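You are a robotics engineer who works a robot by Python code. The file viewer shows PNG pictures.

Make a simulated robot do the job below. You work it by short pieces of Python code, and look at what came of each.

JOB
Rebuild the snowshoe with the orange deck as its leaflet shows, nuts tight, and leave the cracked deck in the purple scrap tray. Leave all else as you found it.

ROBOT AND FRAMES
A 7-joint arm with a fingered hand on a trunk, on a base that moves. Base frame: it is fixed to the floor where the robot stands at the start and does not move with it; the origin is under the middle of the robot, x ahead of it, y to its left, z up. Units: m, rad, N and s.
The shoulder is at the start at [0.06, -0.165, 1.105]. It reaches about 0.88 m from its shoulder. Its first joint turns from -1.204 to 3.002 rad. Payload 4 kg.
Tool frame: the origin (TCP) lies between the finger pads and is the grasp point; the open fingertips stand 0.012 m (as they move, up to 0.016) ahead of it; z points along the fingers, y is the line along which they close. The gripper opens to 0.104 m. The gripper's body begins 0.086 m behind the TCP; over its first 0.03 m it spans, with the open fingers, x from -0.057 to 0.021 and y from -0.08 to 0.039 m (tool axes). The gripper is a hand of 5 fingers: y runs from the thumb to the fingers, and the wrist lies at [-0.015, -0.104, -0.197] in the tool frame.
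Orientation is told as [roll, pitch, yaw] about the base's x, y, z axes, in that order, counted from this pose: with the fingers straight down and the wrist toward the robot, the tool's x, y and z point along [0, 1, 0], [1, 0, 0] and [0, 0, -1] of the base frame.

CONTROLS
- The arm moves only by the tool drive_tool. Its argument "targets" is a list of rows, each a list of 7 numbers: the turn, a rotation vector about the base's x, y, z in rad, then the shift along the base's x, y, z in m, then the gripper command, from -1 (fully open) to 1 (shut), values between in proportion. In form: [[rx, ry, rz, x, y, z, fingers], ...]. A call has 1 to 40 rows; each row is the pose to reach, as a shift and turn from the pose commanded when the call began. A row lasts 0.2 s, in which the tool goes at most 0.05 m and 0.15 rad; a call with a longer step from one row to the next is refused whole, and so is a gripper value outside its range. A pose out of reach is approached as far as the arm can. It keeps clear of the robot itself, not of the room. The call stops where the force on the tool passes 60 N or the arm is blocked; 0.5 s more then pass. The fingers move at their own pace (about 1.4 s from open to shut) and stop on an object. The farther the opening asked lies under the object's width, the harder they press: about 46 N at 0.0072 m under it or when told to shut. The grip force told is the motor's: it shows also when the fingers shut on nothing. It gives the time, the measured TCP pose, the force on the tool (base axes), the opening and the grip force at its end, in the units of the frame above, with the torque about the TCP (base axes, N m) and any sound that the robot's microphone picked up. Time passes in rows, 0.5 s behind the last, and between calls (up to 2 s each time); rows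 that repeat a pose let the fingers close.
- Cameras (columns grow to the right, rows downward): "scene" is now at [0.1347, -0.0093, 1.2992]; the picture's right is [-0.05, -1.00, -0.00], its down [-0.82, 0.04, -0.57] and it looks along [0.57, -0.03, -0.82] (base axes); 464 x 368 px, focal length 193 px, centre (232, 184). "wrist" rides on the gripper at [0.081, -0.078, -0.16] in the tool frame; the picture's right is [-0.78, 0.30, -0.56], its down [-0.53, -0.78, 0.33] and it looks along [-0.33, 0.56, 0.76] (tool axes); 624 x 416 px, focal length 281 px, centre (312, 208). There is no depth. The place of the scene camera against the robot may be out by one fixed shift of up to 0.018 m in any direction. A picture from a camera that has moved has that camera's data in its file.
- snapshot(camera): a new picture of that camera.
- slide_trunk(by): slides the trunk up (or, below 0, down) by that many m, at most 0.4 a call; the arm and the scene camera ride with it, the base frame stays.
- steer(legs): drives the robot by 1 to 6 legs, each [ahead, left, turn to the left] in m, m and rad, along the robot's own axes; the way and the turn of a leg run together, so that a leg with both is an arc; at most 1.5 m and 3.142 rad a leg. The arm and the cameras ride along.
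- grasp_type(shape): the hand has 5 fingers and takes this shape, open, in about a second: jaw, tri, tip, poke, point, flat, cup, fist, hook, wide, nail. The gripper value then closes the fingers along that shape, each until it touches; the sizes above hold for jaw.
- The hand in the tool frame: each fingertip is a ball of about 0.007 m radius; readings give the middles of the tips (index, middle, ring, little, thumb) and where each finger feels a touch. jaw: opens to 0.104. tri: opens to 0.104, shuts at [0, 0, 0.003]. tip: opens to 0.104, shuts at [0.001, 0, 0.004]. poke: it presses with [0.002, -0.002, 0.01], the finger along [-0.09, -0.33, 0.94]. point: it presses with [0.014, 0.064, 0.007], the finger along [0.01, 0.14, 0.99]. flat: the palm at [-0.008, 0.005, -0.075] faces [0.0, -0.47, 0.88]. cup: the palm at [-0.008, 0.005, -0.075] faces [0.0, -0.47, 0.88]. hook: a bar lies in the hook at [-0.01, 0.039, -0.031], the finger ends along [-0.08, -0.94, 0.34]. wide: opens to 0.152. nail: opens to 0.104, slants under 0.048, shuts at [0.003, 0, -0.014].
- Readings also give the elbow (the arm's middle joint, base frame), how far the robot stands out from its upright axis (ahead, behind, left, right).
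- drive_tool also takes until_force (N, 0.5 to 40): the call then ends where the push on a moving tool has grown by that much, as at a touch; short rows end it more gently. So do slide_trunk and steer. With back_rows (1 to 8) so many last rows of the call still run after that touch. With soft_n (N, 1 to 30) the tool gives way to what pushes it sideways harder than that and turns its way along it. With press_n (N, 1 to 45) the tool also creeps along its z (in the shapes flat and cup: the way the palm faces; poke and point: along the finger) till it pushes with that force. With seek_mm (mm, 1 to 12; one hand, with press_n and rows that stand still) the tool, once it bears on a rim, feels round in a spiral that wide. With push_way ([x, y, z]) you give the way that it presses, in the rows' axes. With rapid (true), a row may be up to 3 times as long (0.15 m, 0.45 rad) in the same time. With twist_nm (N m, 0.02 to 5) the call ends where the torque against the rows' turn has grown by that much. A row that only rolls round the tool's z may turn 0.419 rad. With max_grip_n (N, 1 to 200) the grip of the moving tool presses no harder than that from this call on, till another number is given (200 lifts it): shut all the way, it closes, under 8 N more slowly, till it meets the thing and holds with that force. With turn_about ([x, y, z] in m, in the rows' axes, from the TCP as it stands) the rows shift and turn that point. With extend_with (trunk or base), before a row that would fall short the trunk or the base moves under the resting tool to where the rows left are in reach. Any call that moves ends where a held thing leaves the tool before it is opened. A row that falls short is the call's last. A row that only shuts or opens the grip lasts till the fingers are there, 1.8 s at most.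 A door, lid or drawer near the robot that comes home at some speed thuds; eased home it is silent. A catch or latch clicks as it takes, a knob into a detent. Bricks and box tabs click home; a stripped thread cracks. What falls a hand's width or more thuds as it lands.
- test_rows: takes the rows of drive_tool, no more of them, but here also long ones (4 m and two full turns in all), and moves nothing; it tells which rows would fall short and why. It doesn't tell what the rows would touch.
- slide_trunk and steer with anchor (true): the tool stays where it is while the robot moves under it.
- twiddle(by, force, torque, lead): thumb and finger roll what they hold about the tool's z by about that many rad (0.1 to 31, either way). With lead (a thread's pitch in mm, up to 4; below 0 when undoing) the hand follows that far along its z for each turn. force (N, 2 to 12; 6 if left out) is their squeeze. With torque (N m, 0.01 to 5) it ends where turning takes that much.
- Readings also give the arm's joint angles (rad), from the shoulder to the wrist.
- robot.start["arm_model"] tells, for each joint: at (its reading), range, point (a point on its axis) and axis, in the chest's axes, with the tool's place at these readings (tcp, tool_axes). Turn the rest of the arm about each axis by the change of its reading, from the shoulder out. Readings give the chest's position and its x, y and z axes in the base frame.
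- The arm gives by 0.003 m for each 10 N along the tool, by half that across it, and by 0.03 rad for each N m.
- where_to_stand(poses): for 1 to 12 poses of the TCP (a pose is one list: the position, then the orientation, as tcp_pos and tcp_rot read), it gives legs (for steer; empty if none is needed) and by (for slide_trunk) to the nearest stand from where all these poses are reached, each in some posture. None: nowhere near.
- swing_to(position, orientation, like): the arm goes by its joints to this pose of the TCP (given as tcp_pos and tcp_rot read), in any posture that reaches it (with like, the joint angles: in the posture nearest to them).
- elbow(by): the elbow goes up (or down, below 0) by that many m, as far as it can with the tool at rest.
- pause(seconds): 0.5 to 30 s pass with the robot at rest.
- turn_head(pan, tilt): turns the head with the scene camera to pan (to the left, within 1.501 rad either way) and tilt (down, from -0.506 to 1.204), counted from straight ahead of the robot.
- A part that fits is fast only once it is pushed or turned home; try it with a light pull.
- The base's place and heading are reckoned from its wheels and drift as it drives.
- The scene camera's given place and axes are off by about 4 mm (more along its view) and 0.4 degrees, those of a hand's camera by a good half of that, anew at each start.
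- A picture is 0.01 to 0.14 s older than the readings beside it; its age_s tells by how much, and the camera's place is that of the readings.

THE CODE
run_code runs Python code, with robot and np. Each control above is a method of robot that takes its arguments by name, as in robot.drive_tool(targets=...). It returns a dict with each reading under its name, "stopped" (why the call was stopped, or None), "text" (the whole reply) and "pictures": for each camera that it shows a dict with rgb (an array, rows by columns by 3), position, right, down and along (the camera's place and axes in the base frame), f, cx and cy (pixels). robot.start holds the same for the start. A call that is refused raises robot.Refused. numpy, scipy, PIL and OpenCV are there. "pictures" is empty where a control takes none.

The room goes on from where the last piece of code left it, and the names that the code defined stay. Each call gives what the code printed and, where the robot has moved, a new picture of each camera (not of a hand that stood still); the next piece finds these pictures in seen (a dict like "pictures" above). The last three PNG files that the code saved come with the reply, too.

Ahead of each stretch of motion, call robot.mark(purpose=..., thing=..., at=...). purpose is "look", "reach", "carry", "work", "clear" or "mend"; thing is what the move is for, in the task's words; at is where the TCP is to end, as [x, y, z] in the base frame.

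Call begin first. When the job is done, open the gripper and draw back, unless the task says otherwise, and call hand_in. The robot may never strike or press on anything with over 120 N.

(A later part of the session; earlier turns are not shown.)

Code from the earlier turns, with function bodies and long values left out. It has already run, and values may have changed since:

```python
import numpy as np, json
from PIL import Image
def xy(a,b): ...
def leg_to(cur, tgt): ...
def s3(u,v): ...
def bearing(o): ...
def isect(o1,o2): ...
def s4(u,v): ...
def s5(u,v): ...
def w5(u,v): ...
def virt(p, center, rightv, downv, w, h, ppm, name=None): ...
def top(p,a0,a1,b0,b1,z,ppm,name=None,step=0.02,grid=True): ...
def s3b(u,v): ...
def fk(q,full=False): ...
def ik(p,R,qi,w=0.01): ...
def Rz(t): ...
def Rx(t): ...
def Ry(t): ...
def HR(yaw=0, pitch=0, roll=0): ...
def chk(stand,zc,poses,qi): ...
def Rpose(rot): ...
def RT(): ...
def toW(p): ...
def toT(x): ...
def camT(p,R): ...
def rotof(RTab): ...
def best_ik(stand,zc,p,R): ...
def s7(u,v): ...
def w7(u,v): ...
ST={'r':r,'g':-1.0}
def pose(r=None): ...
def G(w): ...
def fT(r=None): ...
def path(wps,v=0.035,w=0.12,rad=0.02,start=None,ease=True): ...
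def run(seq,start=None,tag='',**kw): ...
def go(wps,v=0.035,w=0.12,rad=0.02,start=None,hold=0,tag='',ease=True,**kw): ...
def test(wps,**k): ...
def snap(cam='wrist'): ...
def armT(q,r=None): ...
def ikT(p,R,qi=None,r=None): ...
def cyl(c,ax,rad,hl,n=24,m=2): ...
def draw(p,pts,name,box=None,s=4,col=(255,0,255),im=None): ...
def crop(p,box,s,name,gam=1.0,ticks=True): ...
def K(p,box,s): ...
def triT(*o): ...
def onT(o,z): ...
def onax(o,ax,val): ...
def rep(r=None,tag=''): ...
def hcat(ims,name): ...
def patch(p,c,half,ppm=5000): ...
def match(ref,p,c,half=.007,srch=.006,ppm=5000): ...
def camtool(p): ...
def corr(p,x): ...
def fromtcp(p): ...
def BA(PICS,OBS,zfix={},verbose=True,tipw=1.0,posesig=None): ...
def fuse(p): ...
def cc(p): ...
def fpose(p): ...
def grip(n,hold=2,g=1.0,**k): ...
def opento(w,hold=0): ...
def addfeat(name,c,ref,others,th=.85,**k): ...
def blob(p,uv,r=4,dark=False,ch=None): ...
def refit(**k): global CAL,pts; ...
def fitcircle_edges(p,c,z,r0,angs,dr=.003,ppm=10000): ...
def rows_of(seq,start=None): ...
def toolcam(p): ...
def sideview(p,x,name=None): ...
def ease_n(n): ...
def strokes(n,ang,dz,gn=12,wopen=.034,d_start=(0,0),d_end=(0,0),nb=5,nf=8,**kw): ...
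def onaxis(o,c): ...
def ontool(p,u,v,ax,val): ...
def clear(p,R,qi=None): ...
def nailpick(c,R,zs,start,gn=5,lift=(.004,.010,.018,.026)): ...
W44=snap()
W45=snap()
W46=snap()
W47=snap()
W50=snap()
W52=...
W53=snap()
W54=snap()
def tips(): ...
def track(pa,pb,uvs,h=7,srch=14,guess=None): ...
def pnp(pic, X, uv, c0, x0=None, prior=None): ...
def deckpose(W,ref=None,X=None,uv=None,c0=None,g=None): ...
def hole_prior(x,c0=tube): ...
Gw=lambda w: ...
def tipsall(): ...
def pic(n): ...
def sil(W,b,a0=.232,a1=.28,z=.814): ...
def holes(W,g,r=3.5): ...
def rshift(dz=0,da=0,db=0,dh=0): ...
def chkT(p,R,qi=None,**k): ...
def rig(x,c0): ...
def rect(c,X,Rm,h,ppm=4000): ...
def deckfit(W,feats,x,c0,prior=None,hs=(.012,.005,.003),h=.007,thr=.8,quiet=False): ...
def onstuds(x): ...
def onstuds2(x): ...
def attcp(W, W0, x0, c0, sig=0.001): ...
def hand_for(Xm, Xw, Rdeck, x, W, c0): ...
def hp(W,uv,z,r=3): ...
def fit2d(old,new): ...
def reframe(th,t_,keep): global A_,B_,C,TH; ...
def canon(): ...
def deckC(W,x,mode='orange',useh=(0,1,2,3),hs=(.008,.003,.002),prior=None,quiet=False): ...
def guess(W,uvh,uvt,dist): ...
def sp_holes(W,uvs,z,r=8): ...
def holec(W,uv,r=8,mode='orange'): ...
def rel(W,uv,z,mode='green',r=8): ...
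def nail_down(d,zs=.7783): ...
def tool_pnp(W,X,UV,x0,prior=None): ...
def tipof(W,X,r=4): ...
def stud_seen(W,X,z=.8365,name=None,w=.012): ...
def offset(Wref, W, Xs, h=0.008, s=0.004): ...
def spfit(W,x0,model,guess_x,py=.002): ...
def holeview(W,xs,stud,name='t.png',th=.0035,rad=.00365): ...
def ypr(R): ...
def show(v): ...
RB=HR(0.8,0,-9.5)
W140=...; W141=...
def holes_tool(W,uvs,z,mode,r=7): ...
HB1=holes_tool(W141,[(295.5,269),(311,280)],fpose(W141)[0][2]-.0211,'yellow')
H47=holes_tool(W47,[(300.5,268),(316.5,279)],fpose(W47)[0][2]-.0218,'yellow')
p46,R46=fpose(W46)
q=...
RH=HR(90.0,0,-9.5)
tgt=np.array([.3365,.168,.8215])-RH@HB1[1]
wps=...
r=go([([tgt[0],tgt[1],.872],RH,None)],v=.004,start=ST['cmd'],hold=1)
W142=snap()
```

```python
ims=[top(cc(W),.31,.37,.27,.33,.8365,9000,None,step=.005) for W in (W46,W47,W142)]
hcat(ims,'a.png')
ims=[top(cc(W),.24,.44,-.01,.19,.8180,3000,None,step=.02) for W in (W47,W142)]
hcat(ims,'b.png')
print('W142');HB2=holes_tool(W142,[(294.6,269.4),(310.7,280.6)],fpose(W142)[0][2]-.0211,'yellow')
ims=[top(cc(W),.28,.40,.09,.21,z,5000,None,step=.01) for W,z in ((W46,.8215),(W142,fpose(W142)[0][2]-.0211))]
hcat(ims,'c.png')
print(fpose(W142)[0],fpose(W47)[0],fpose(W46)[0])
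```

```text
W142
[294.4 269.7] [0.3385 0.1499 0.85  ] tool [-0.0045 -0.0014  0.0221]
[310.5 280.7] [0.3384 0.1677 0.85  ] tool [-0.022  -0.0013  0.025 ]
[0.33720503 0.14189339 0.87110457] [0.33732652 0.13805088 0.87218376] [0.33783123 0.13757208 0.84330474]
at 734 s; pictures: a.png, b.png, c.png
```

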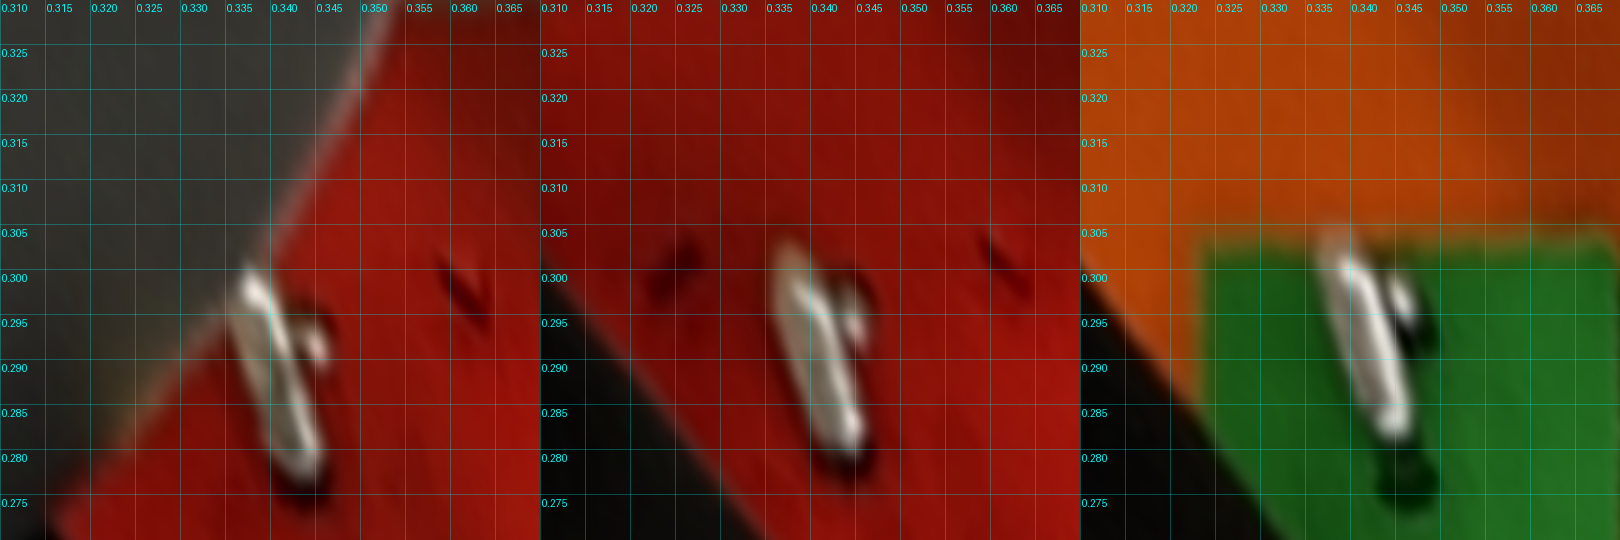

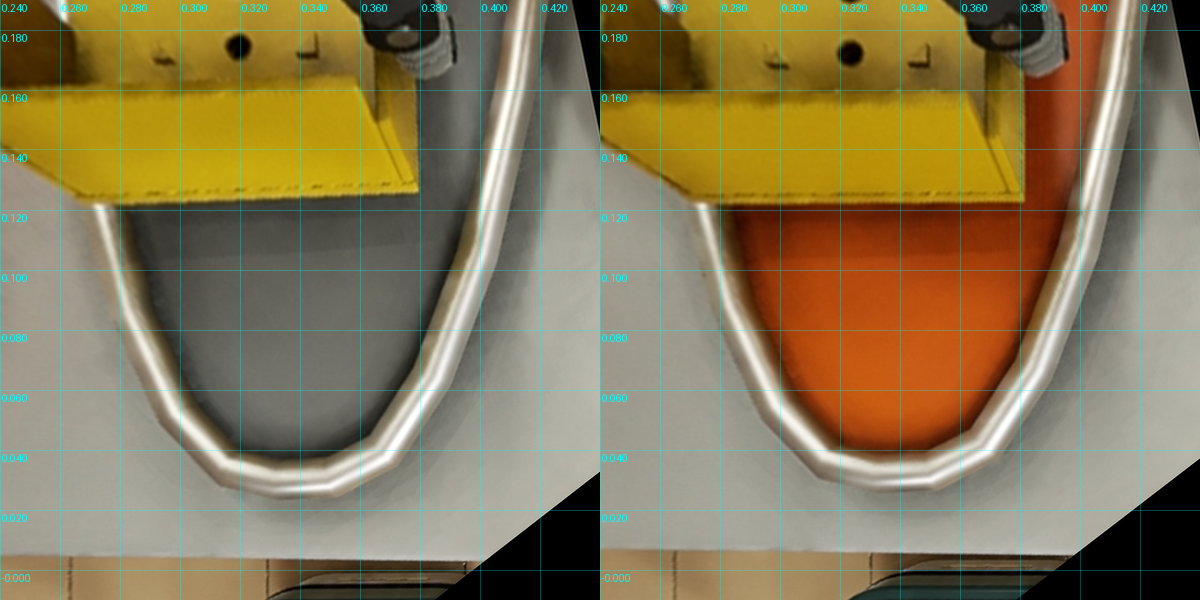

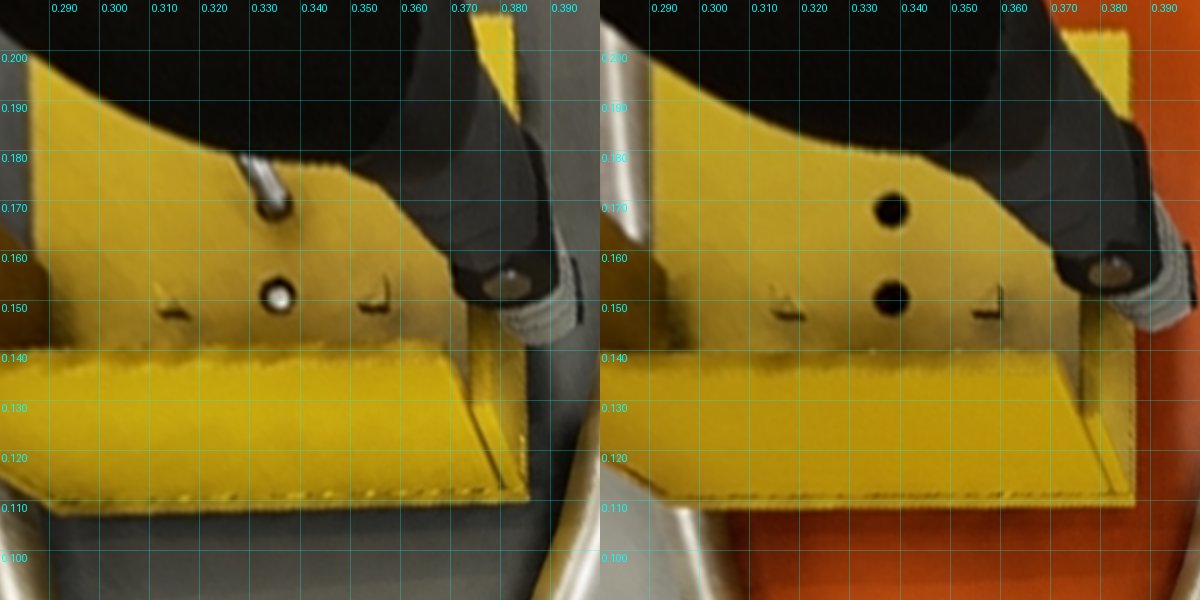

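```python
ims=[top(cc(W),.322,.352,.14,.18,z,12000,None,step=.002) for W,z in ((W44,.8215),(W45,.8215),(W44,.8365),(W45,.8365))]
hcat(ims,'a.png')
ims=[top(cc(W),.30,.38,.015,.055,.818,7000,None,step=.005) for W in (W44,W45,W47,W142)]
o=Image.new('RGB',(1120,560));[o.paste(im,(560*(i%2),280*(i//2))) for i,im in enumerate(ims)];o.save('b.png')
print([ (n,fpose(globals()[n])[0].round(4),ypr(fpose(globals()[n])[1])) for n in ['W%d'%i for i in range(110,138)] if n in globals()])
```

```text
[('W110', array([0.0366, 0.2539, 0.8807]), array([ 96.1, -65.3,   1.1])), ('W111', array([0.2597, 0.2536, 0.8564]), array([102.9, -63. ,   7.2])), ('W112', array([0.2621, 0.2523, 0.8447]), array([ 98.6, -63. ,   3. ])), ('W113', array([0.2625, 0.2519, 0.8307]), array([ 98.5, -63.1,   2.9])), ('W114', array([0.2606, 0.2527, 0.8125]), array([ 95.9, -57.9,   0.1])), ('W115', array([0.228 , 0.2433, 0.8656]), array([ 95.2, -49.6,  -1.2])), ('W116', array([0.2049, 0.0444, 0.7997]), array([-0.2,  1.2,  2. ])), ('W117', array([0.2054, 0.0425, 0.7861]), array([-0.5,  1.6,  2. ])), ('W118', array([0.2057, 0.0414, 0.7746]), array([-0.6,  1.4,  2.1])), ('W119', array([0.2056, 0.0409, 0.8046]), array([-0.5,  1.5,  2. ])), ('W120', array([0.3386, 0.1676, 0.8463]), array([-90.5,   1.3,   3.1])), ('W121', array([0.3388, 0.1679, 0.8359]), array([-89. ,   1.6,   4.9])), ('W122', array([0.3363, 0.1676, 0.8352]), array([-89. ,   1.5,   4.9])), ('W123', array([0.3363, 0.1694, 0.8336]), array([-89.1,   1.6,   4.9])), ('W124', array([0.3347, 0.1692, 0.8272]), array([-89.9,   1.5,   7.7])), ('W125', array([0.3342, 0.1694, 0.8239]), array([-89.9,   1.5,   7.7])), ('W126', array([0.3343, 0.1694, 0.8238]), array([-90. ,   1.6,   7.8])), ('W127', array([0.4341, 0.0417, 0.8484]), array([-0.8,  1.5,  2.6])), ('W128',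 array([0.4244, 0.0438, 0.7867]), array([-1.2,  1.3,  2.1])), ('W129', array([0.4234, 0.0455, 0.775 ]), array([-1.2,  1.4,  2.1])), ('W130', array([0.422 , 0.0447, 0.8143]), array([-1.2,  1.4,  2.1])), ('W131', array([0.3372, 0.2491, 0.8497]), array([-89.8,   1.1,   3.7])), ('W132', array([0.339 , 0.3068, 0.8379]), array([-89.9,   1.7,   8.1])), ('W133', array([0.3389, 0.3053, 0.8333]), array([-89.9,   1.7,   8.1])), ('W134', array([0.3375, 0.3061, 0.8218]), array([-89.9,   1.7,   8.1])), ('W135', array([0.3375, 0.3061, 0.8218]), array([-89.9,   1.7,   8.1])), ('W136', array([0.3386, 0.3058, 0.8094]), array([-89.9,   1.7,   8.1])), ('W137', array([0.3373, 0.3068, 0.8556]), array([-89.9,   1.7,   8.1]))]
at 734 s; pictures: a.png, b.png
```

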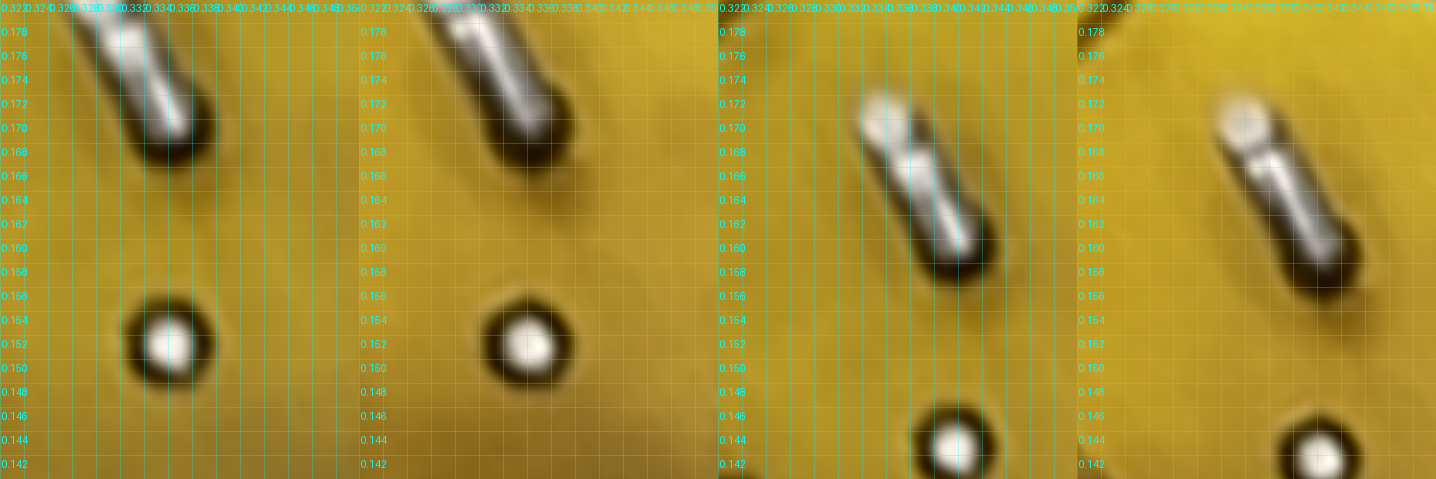

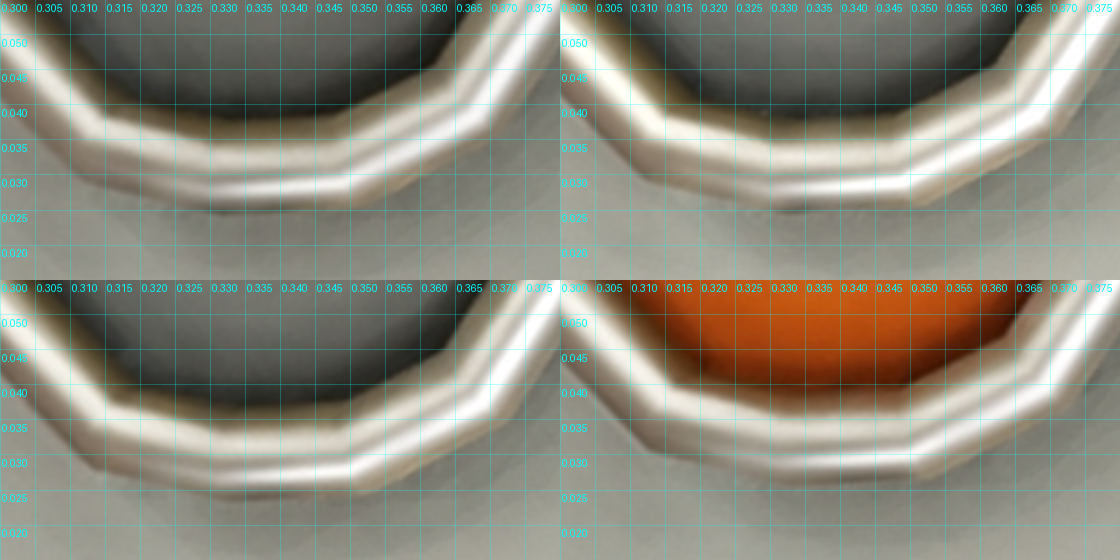

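```python
p,R=pose()
r=go([(p+[-.0018,.0036,-.004],R,None),(p+[-.0018,.0036,-.0080],R,None)],v=.003,rad=.001,until_force=2,hold=1)
W143=snap()
def hv(W,X,ztop,zt=.8365,name='a.png',w=.012,mode='yellow',uv=None,r=7):
    c=cc(W)
    q=holec(W,uv,r,mode);H=onT((c,*q),ztop);print('hole',H,'tcp',fpose(W)[0].round(4))
    a=top(c,X[0]-w,X[0]+w,X[1]-w,X[1]+w,ztop,24000,None,step=.002);b=top(c,X[0]-w,X[0]+w,X[1]-w,X[1]+w,zt,24000,None,step=.002)
    g=lambda im:Image.fromarray(((np.asarray(im)/255.)**.6*255).astype('uint8'))
    hcat([g(a),g(b)],name);return H
hv(W143,(.3366,.171),fpose(W143)[0][2]-.0211,uv=(310.5,280.7))
```

```text
p [0.3344 0.1446 0.8647] ypr [89.9  0.2 -9.5] F [-0.6  0.4  0.3] M [-0.02 -0.02 -0.02] w 0.091 gf 20.0 q [0.8, 0.99, -1.21, 1.78, 1.59, -0.85, -1.08] {'stopped': "stopped in row 6: the force on the tool changed by as much as was asked; the commanded pose now lies on the row's line, as far along as the tool got", 'touch': [[0.0092, 0.0475, -0.0041], [-0.0089, 0.048, 0.0047], None, None, [0.0011, -0.0496, -0.0083]]}
hole [0.335  0.1718 0.8434] tcp [0.334  0.145  0.8645]
at 736 s; pictures: scene, wrist, a.png
```

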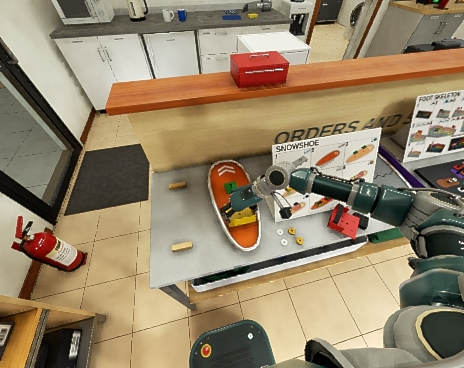

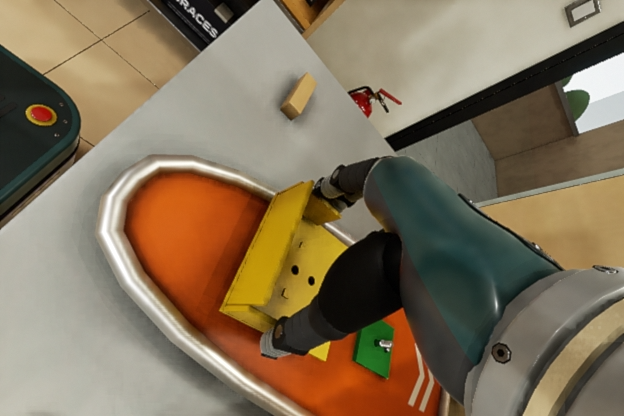

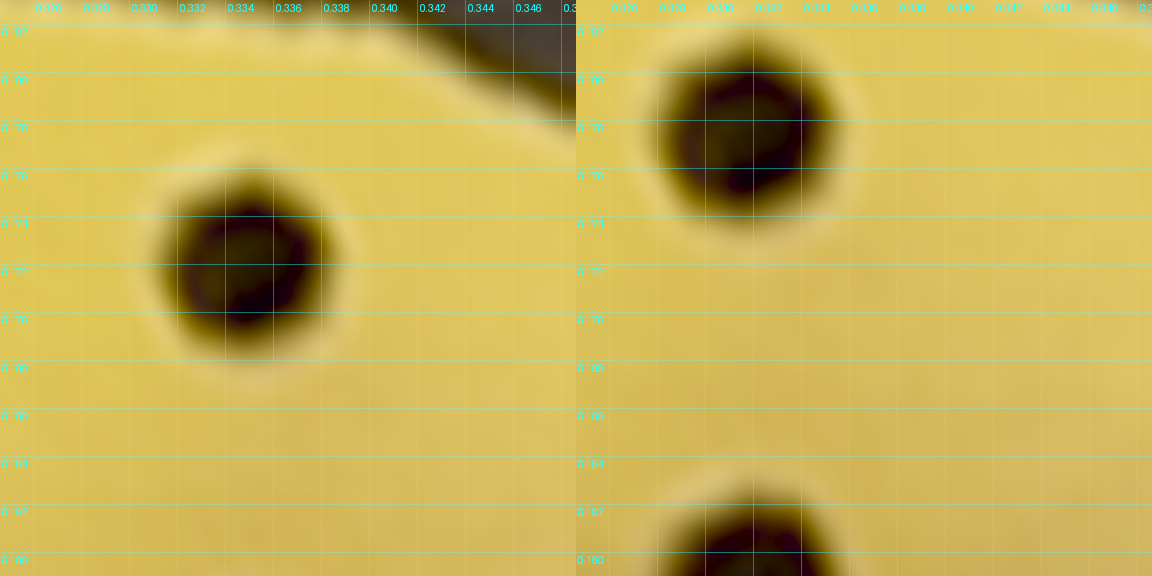

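```python
XS=[np.array(x) for x in [(.3503,.031,.818),(.314,.036,.818),(.369,.04,.818),(.3384,.302,.832),(.364,.276,.8165),(.364,.332,.8165)]]
D=offset(W142,W143,XS,h=.010)
print(fpose(W142)[0],fpose(W143)[0])
ims=[top(cc(W),.31,.37,.27,.33,.8365,9000,None,step=.005) for W in (W47,W142,W143)]
hcat(ims,'a.png')
```

```text
offsets mm [[0.4, -0.6], [0.5, -0.6], [0.4, -0.6], [0.5, -1.7], [0.2, -1.2]]
[0.33720503 0.14189339 0.87110457] [0.33398389 0.14500328 0.86450226]
at 736 s; pictures: a.png
```

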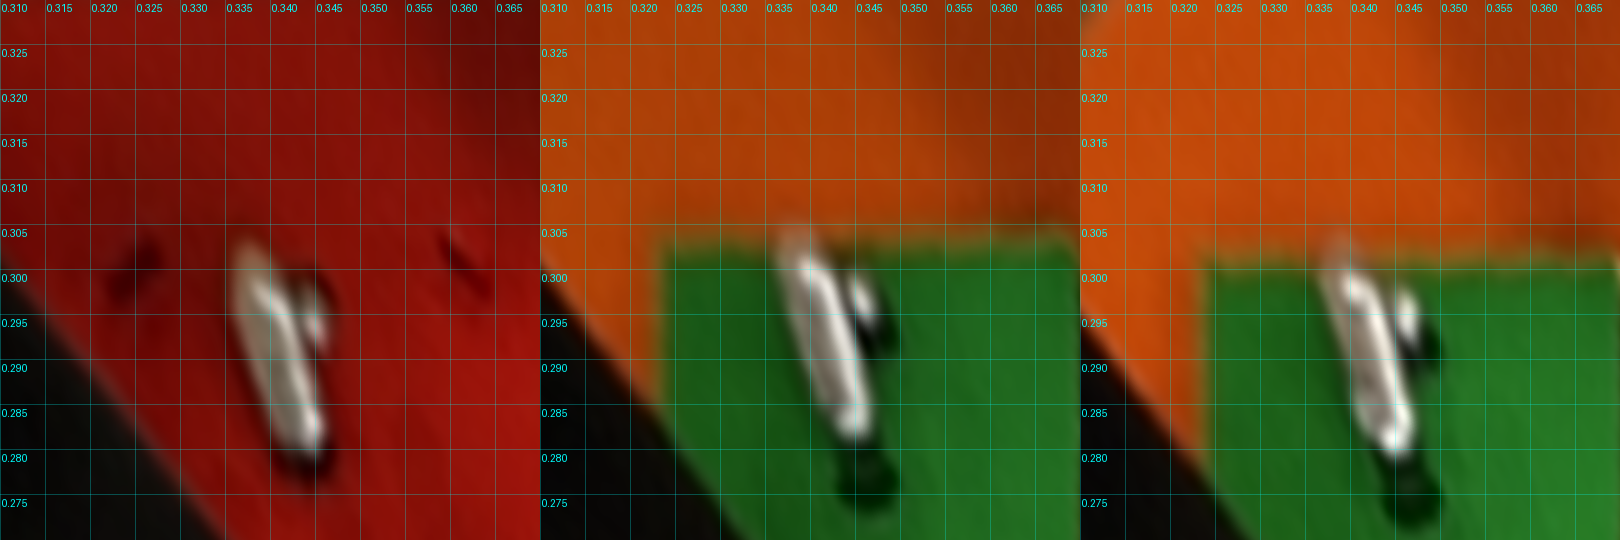

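```python
p,R=pose()
r=go([(p+[.0016,-.0012,-.0015],R,None),(p+[.0016,-.0012,-.0075],R,None)],v=.002,rad=.0005,until_force=3)
W144=snap()
D=offset(W142,W144,XS,h=.010)
hv(W144,(.3366,.171),fpose(W144)[0][2]-.0211,uv=(310.5,280.7))
```

```text
p [0.3358 0.1425 0.8639] ypr [89.9  0.2 -9.5] F [-0.1 -0.4  1. ] M [ 0.05 -0.03  0.01] w 0.091 gf 20.6 q [0.8, 1.0, -1.2, 1.79, 1.58, -0.85, -1.08] {'stopped': "stopped in row 4: the force on the tool changed by as much as was asked; the commanded pose now lies on the row's line, as far along as the tool got", 'touch': [[0.0096, 0.0465, -0.004], [-0.0096, 0.0475, 0.0043], None, None, [0.0012, -0.0486, -0.0075]]}
offsets mm [[0.5, -0.9], [0.9, -0.9], [0.5, -0.9], [0.9, -3.7], [0.4, -2.9], [0.5, -4.0]]
hole [0.3356 0.171  0.8419] tcp [0.3349 0.1433 0.863 ]
at 738 s; pictures: scene, wrist, a.png
```

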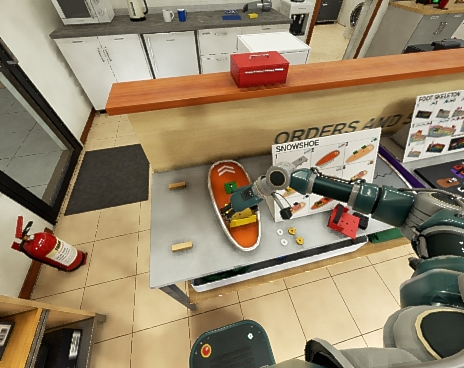

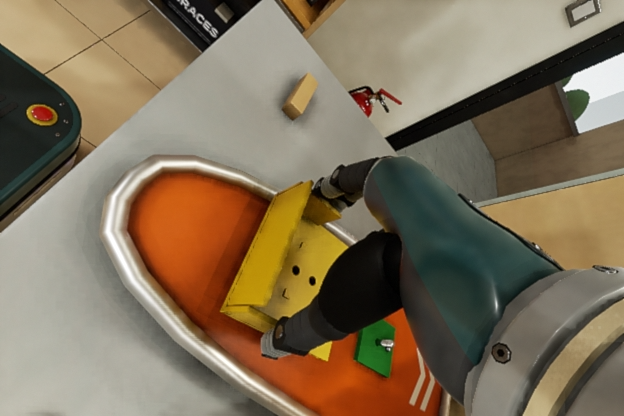

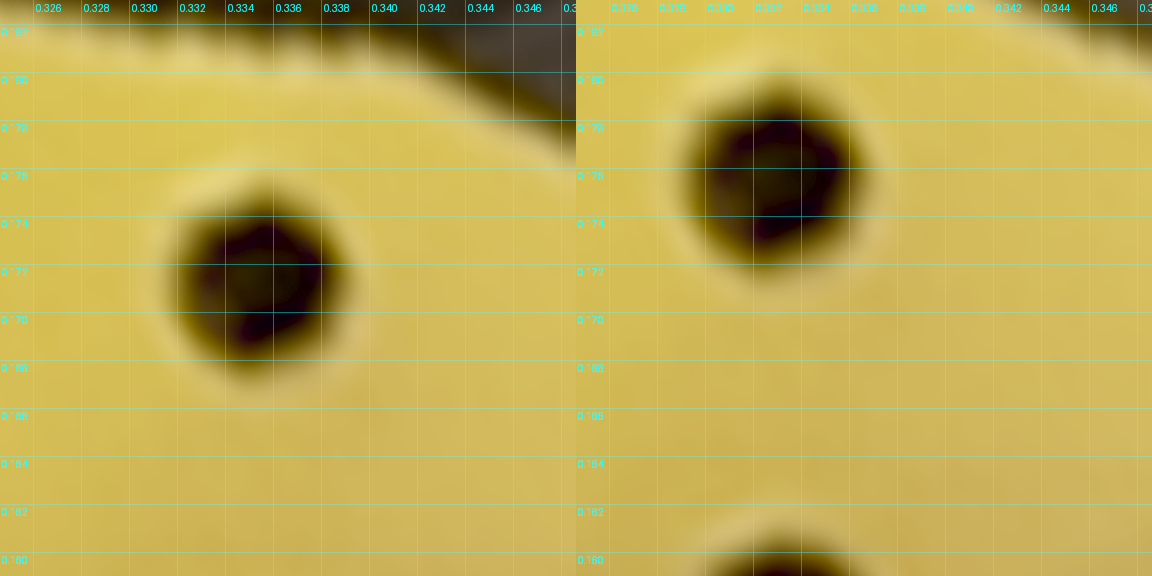

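```python
ims=[top(cc(W),.325,.355,.285,.325,.8215,11000,None,step=.002) for W in (W44,W45,W142,W144)]
hcat(ims,'a.png')
ims=[top(cc(W),.325,.355,.285,.325,.8365,11000,None,step=.002) for W in (W44,W45,W142,W144)]
hcat(ims,'b.png')
XR=[np.array(x) for x in [(.3503,.029,.818),(.314,.034,.818),(.369,.04,.818),(.33,.028,.818)]]
for Wr in (W44,W45):
    for W in (W142,W143,W144): offset(Wr,W,XR,h=.007)
for W in (W140,W141,W142,W143,W144): print(holec(W,(295,269.5),7,'yellow').round(2),holec(W,(311,280.5),7,'yellow').round(2), toT(cc(W)['position']).round(4))
```

```text
offsets mm [[1.6, 1.4], [1.5, 1.3], [1.4, 1.1], [1.9, 1.3]]
offsets mm [[1.9, 0.8], [2.0, 0.6], [1.7, 0.5], [3.0, 0.6]]
offsets mm [[2.0, 0.5], [2.2, 0.5], [1.7, 0.3], [2.9, 0.5]]
offsets mm [[1.4, 1.1], [1.1, 1.1], [1.4, 1.1], [1.0, 1.1]]
offsets mm [[1.7, 0.5], [1.6, 0.5], [1.7, 0.5], [2.1, 0.5]]
offsets mm [[2.1, 0.4], [1.9, 0.4], [1.7, 0.3], [2.2, 0.3]]
[295.58 269.26] [311.55 280.04] [ 0.4765 -0.0315  0.9535]
[294.63 269.38] [310.68 280.59] [ 0.4752 -0.0347  0.9934]
[294.38 269.74] [310.53 280.7 ] [0.4161 0.0354 1.018 ]
[294.8  269.96] [311.3  280.91] [0.4129 0.0382 1.0112]
[295.71 270.33] [312.23 281.02] [0.4136 0.0365 1.0098]
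at 738 s; pictures: a.png, b.png
```

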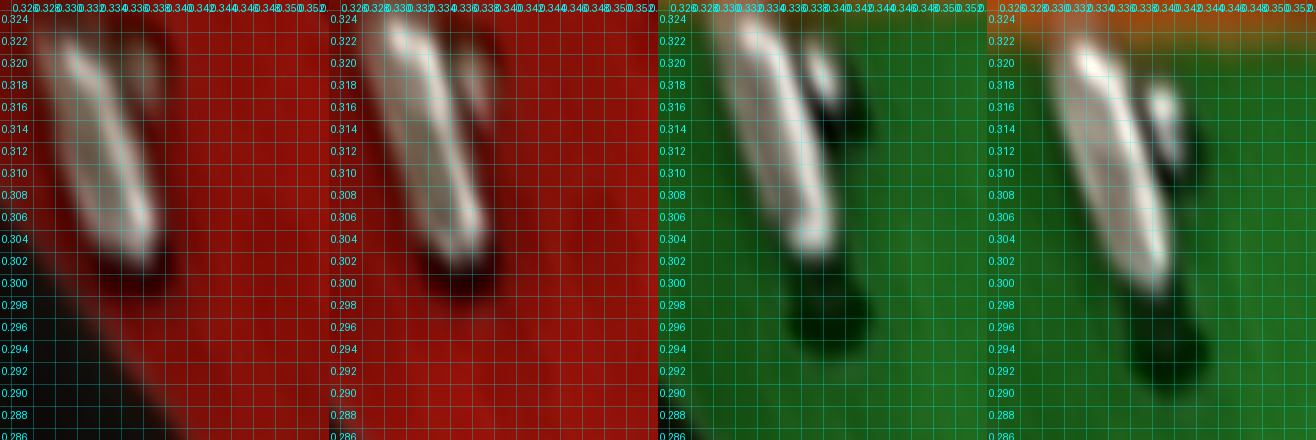

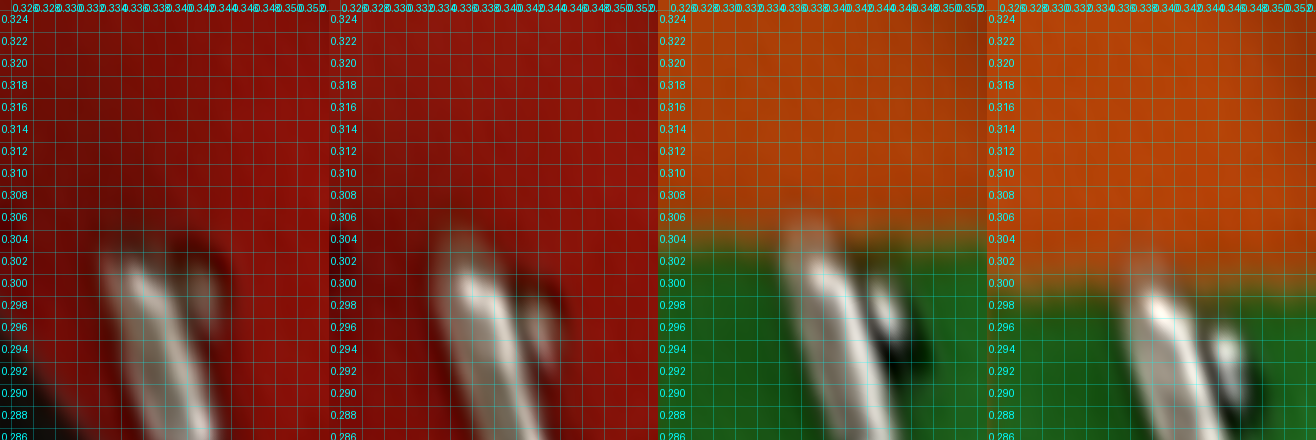

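```python
p,R=pose()
d=np.array([.0027,-.0017,0])
r=go([(p+d*.5+[0,0,.0015],R,None),(p+d+[0,0,.0012],R,None),(p+d+[0,0,-.007],R,None)],v=.002,rad=.0005,until_force=3)
W145=snap()
D=offset(W142,W145,XS,h=.010)
hv(W145,(.3376,.170),fpose(W145)[0][2]-.0226,uv=(310.5,280.7))
```

```text
p [0.3373 0.1428 0.8559] ypr [89.9  0.2 -9.4] F [ 0.2 -0.6 -0.7] M [ 0.01 -0.02  0.01] w 0.0911 gf 19.7 q [0.78, 1.0, -1.2, 1.78, 1.59, -0.84, -1.11] {'touch': [[0.0087, 0.0471, -0.0044], [-0.009, 0.0459, 0.0048], None, None, [0.0014, -0.0486, -0.0075]]}
offsets mm [[-0.6, 0.0], [-0.2, 0.1], [-0.4, 0.1], [0.2, -2.1], [-0.1, -0.5]]
hole [0.3376 0.1702 0.8337] tcp [0.3374 0.1425 0.8563]
at 739 s; pictures: scene, wrist, a.png
```

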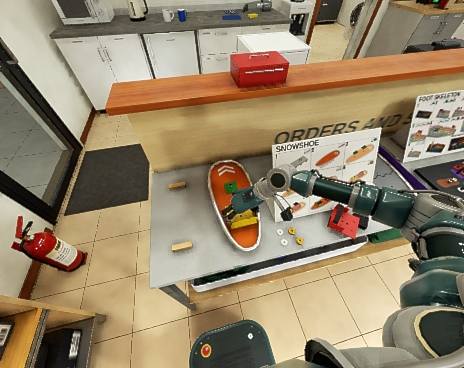

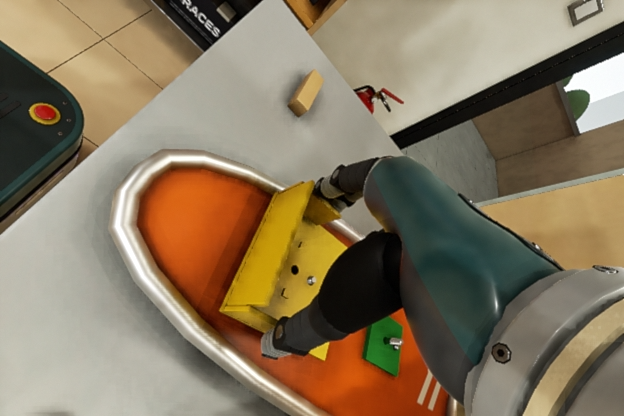

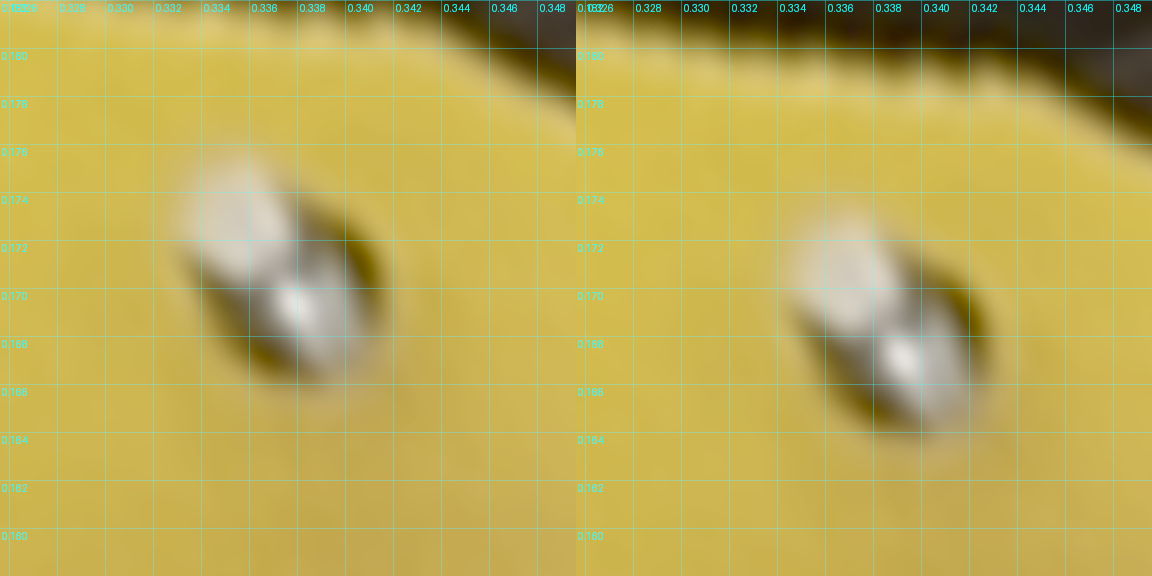

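```python
p,R=pose()
r=go([(p+[-.0002,.0002,-.004],R,None),([p[0]-.0002,p[1]+.0002,.8415],R,None)],v=.003,rad=.0005,until_force=4)
W146=snap()
hcat([top(cc(W),.30,.38,.11,.19,.8215,8000,None,step=.01) for W in (W46,W146)],'a.png')
```

```text
p [0.3379 0.1431 0.8464] ypr [89.9  0.2 -9.5] F [ 0.4  0.4 -0.6] M [-0.02 -0.04  0.  ] w 0.0909 gf 20.0 q [0.76, 0.98, -1.21, 1.75, 1.58, -0.82, -1.12] {'stopped': "stopped in row 7: the force on the tool changed by as much as was asked; the commanded pose now lies on the row's line, as far along as the tool got", 'touch': [[0.009, 0.0466, -0.0044], [-0.009, 0.0472, 0.0038], None, None, [0.0015, -0.0502, -0.0088]]}
at 741 s; pictures: scene, wrist, a.png
```

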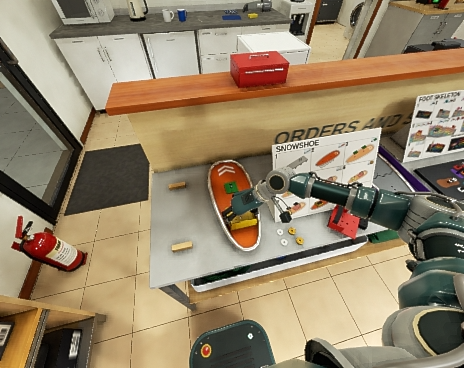

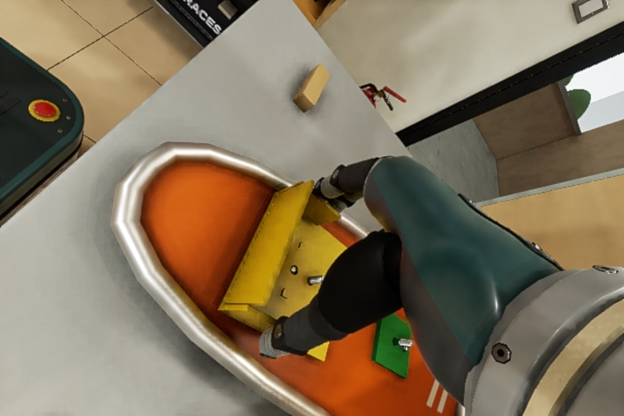

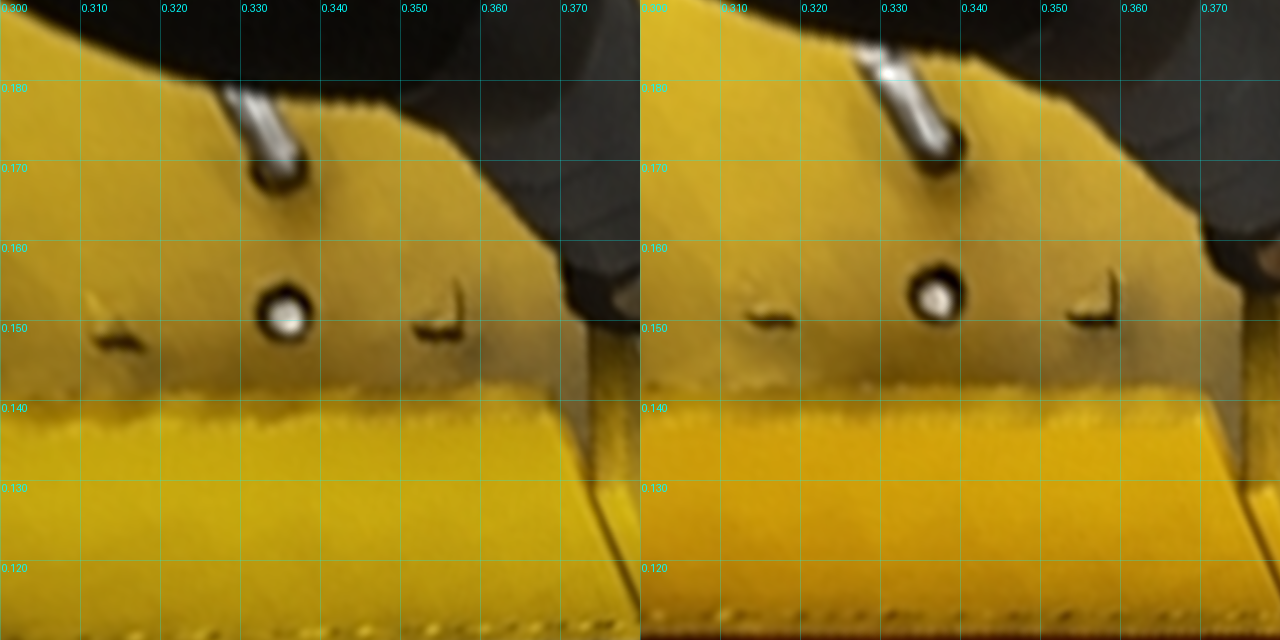

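```python
p,R=pose()
RT=HR(-44.8,0,5)
wps=[([p[0],p[1],.895],R,-1),([.36,.08,.915],HR(70,0,-8),None),([.50,.04,.925],HR(15,0,-2),None),([.69,.05,.915],HR(-42,0,5),None),([.7021,.0558,.89],RT,None)]
q=np.array(ST['r']['joint angles'])
for s in path(wps,v=.04,w=.13)[::2]:
    c=clear(s[0],s[1],q);q=np.array(c['q']);print(s[0].round(3),ypr(s[1]),c)
print(clear([.7021,.0558,.831],RT,q))
test(wps+[([.7021,.0558,.831],RT,None)],v=.04,w=.13)
hcat([Image.fromarray(W53['rgb']),Image.fromarray(W54['rgb'])],'a.png')
hcat([Image.fromarray(W50['rgb']),Image.fromarray(W52['rgb'])],'b.png')
```

```text
[0.338 0.143 0.862] [89.9  0.2 -9.5] {'err': 0.0, 'leaf': 0.069, 'slab': 0.224, 'q': [0.78, 1.0, -1.19, 1.77, 1.6, -0.85, -1.11], 'm': 0.74}
[0.347 0.118 0.903] [81.9  0.2 -8.9] {'err': 0.0, 'leaf': 0.104, 'slab': 0.242, 'q': [0.78, 1.13, -1.16, 1.97, 1.5, -0.81, -0.84], 'm': 0.54}
[0.366 0.079 0.915] [67.9  0.1 -7.8] {'err': 0.0, 'leaf': 0.143, 'slab': 0.297, 'q': [0.69, 1.29, -1.14, 2.17, 1.26, -0.7, -0.42], 'm': 0.34}
[0.401 0.068 0.918] [53.8  0.6 -6.3] {'err': 0.0, 'leaf': 0.158, 'slab': 0.318, 'q': [0.62, 1.42, -1.13, 2.23, 1.1, -0.6, -0.1], 'm': 0.29}
[0.437 0.058 0.92 ] [39.8  0.7 -4.7] {'err': 0.0, 'leaf': 0.177, 'slab': 0.334, 'q': [0.58, 1.53, -1.14, 2.27, 0.88, -0.53, 0.28], 'm': 0.24}
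[0.473 0.048 0.923] [25.7  0.5 -3.1] {'err': 0.0, 'leaf': 0.195, 'slab': 0.349, 'q': [0.58, 1.63, -1.2, 2.3, 0.67, -0.52, 0.68], 'm': 0.22}
[0.511 0.041 0.924] [11.7  0.2 -1.6] {'err': 0.0, 'leaf': 0.208, 'slab': 0.361, 'q': [0.62, 1.71, -1.28, 2.3, 0.52, -0.54, 1.01], 'm': 0.22}
[0.558 0.043 0.922] [-2.3  0.7  0.1] {'err': 0.0, 'leaf': 0.209, 'slab': 0.364, 'q': [0.66, 1.76, -1.35, 2.24, 0.43, -0.55, 1.27], 'm': 0.27}
[0.604 0.045 0.92 ] [-16.3   0.9   1.9] {'err': 0.0, 'leaf': 0.207, 'slab': 0.362, 'q': [0.7, 1.78, -1.39, 2.18, 0.41, -0.58, 1.47], 'm': 0.34}
[0.651 0.048 0.917] [-30.4   0.6   3.6] {'err': 0.0, 'leaf': 0.192, 'slab': 0.339, 'q': [0.72, 1.78, -1.41, 2.1, 0.46, -0.63, 1.62], 'm': 0.42}
[0.695 0.053 0.903] [-43.3   0.    5. ] {'err': 0.0, 'leaf': 0.163, 'slab': 0.319, 'q': [0.73, 1.75, -1.43, 1.98, 0.51, -0.68, 1.75], 'm': 0.53}
{'err': 0.0, 'leaf': 0.121, 'slab': 0.335, 'q': [0.67, 1.59, -1.5, 1.82, 0.3, -0.64, 1.96], 'm': 0.69}
every row is in reach
fingertips at the last pose, as now bent (base frame): [[1.114, -0.151, 0.827], [1.128, -0.162, 0.826], [1.113, -0.219, 0.893], [1.121, -0.228, 0.897], [1.056, -0.242, 0.827]]
at 741 s; pictures: scene, wrist, a.png, b.png
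```

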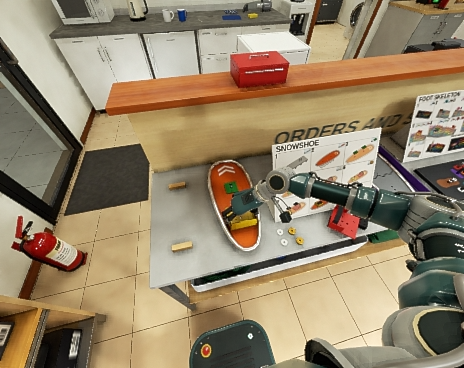

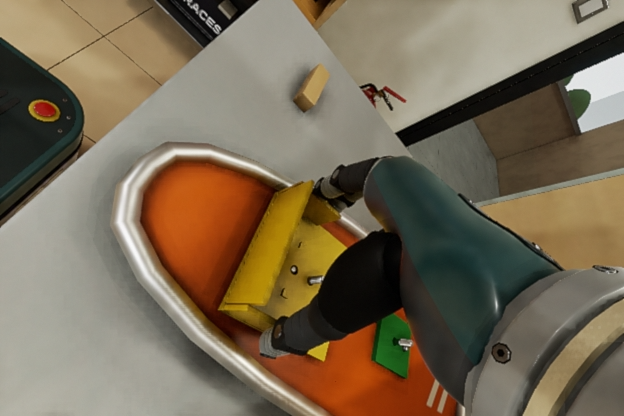

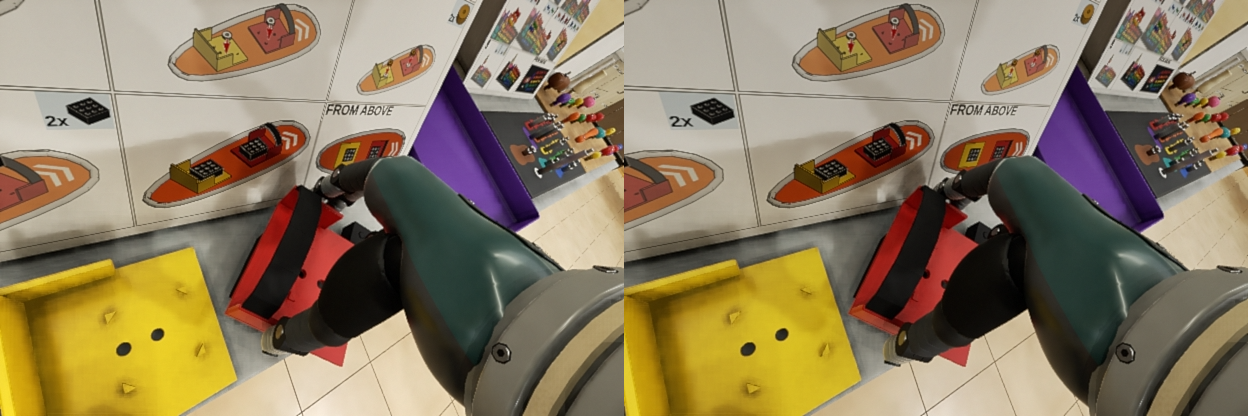

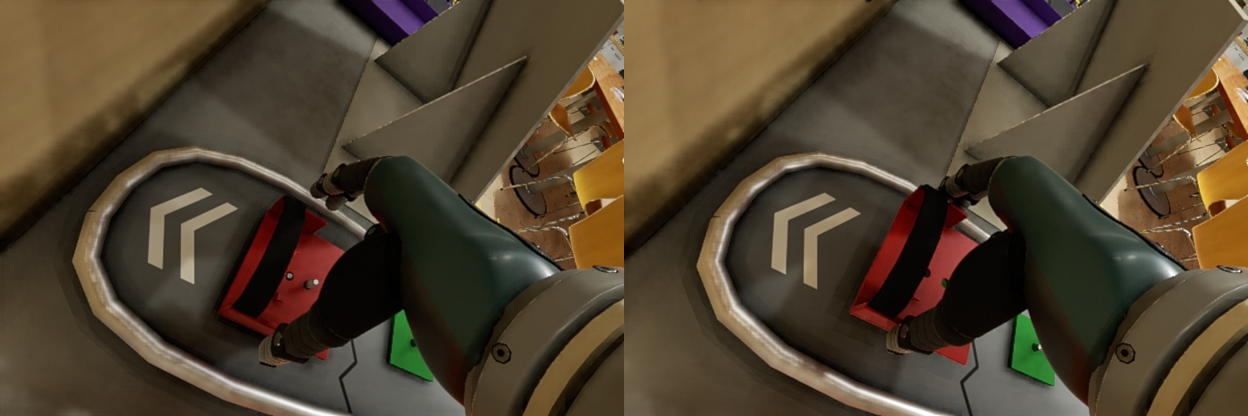

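```python
p,R=pose()
robot.mark(purpose='clear',thing='yellow heel binding',at=toW([p[0],p[1],.885]).tolist())
opento(.104,2);tipsall()
r=go([(p+[0,0,.012],R,None),([p[0],p[1],.885],R,None)],v=.014,rad=.002)
W147=snap()
hcat([top(cc(W),.28,.40,.10,.22,.8215,6000,None,step=.01) for W in (W44,W147)],'a.png')
```

```text
open p [0.3378 0.143  0.8465] ypr [89.9  0.2 -9.4] F [ 0.7 -0.   0.5] M [-0.   -0.07 -0.03] w 0.1018 gf 0.1 q [0.76, 0.98, -1.21, 1.75, 1.59, -0.82, -1.12] {'mean force': [0.22, 0.12, 0.5], 'touch': [[0.0097, 0.0471, -0.0074], None, None, None, [0.0007, -0.0496, -0.0074]]}
   tool [[0.0083, 0.06, 0.0036], [-0.0092, 0.0582, 0.0041], [-0.0247, -0.0066, -0.0562], [0.0001, -0.0598, 0.0018]]
   table [[0.2778, 0.1355, 0.8418], [0.2796, 0.1529, 0.8442], [0.3447, 0.1582, 0.906], [0.3976, 0.143, 0.8445]]
 p [0.3387 0.1432 0.8846] ypr [89.9  0.2 -9.5] F [-0.4  0.9  0.1] M [-0.01 -0.01  0.01] w 0.1003 gf 0.0 q [0.81, 1.02, -1.17, 1.83, 1.6, -0.88, -1.06] {}
at 745 s; pictures: scene, wrist, a.png
```

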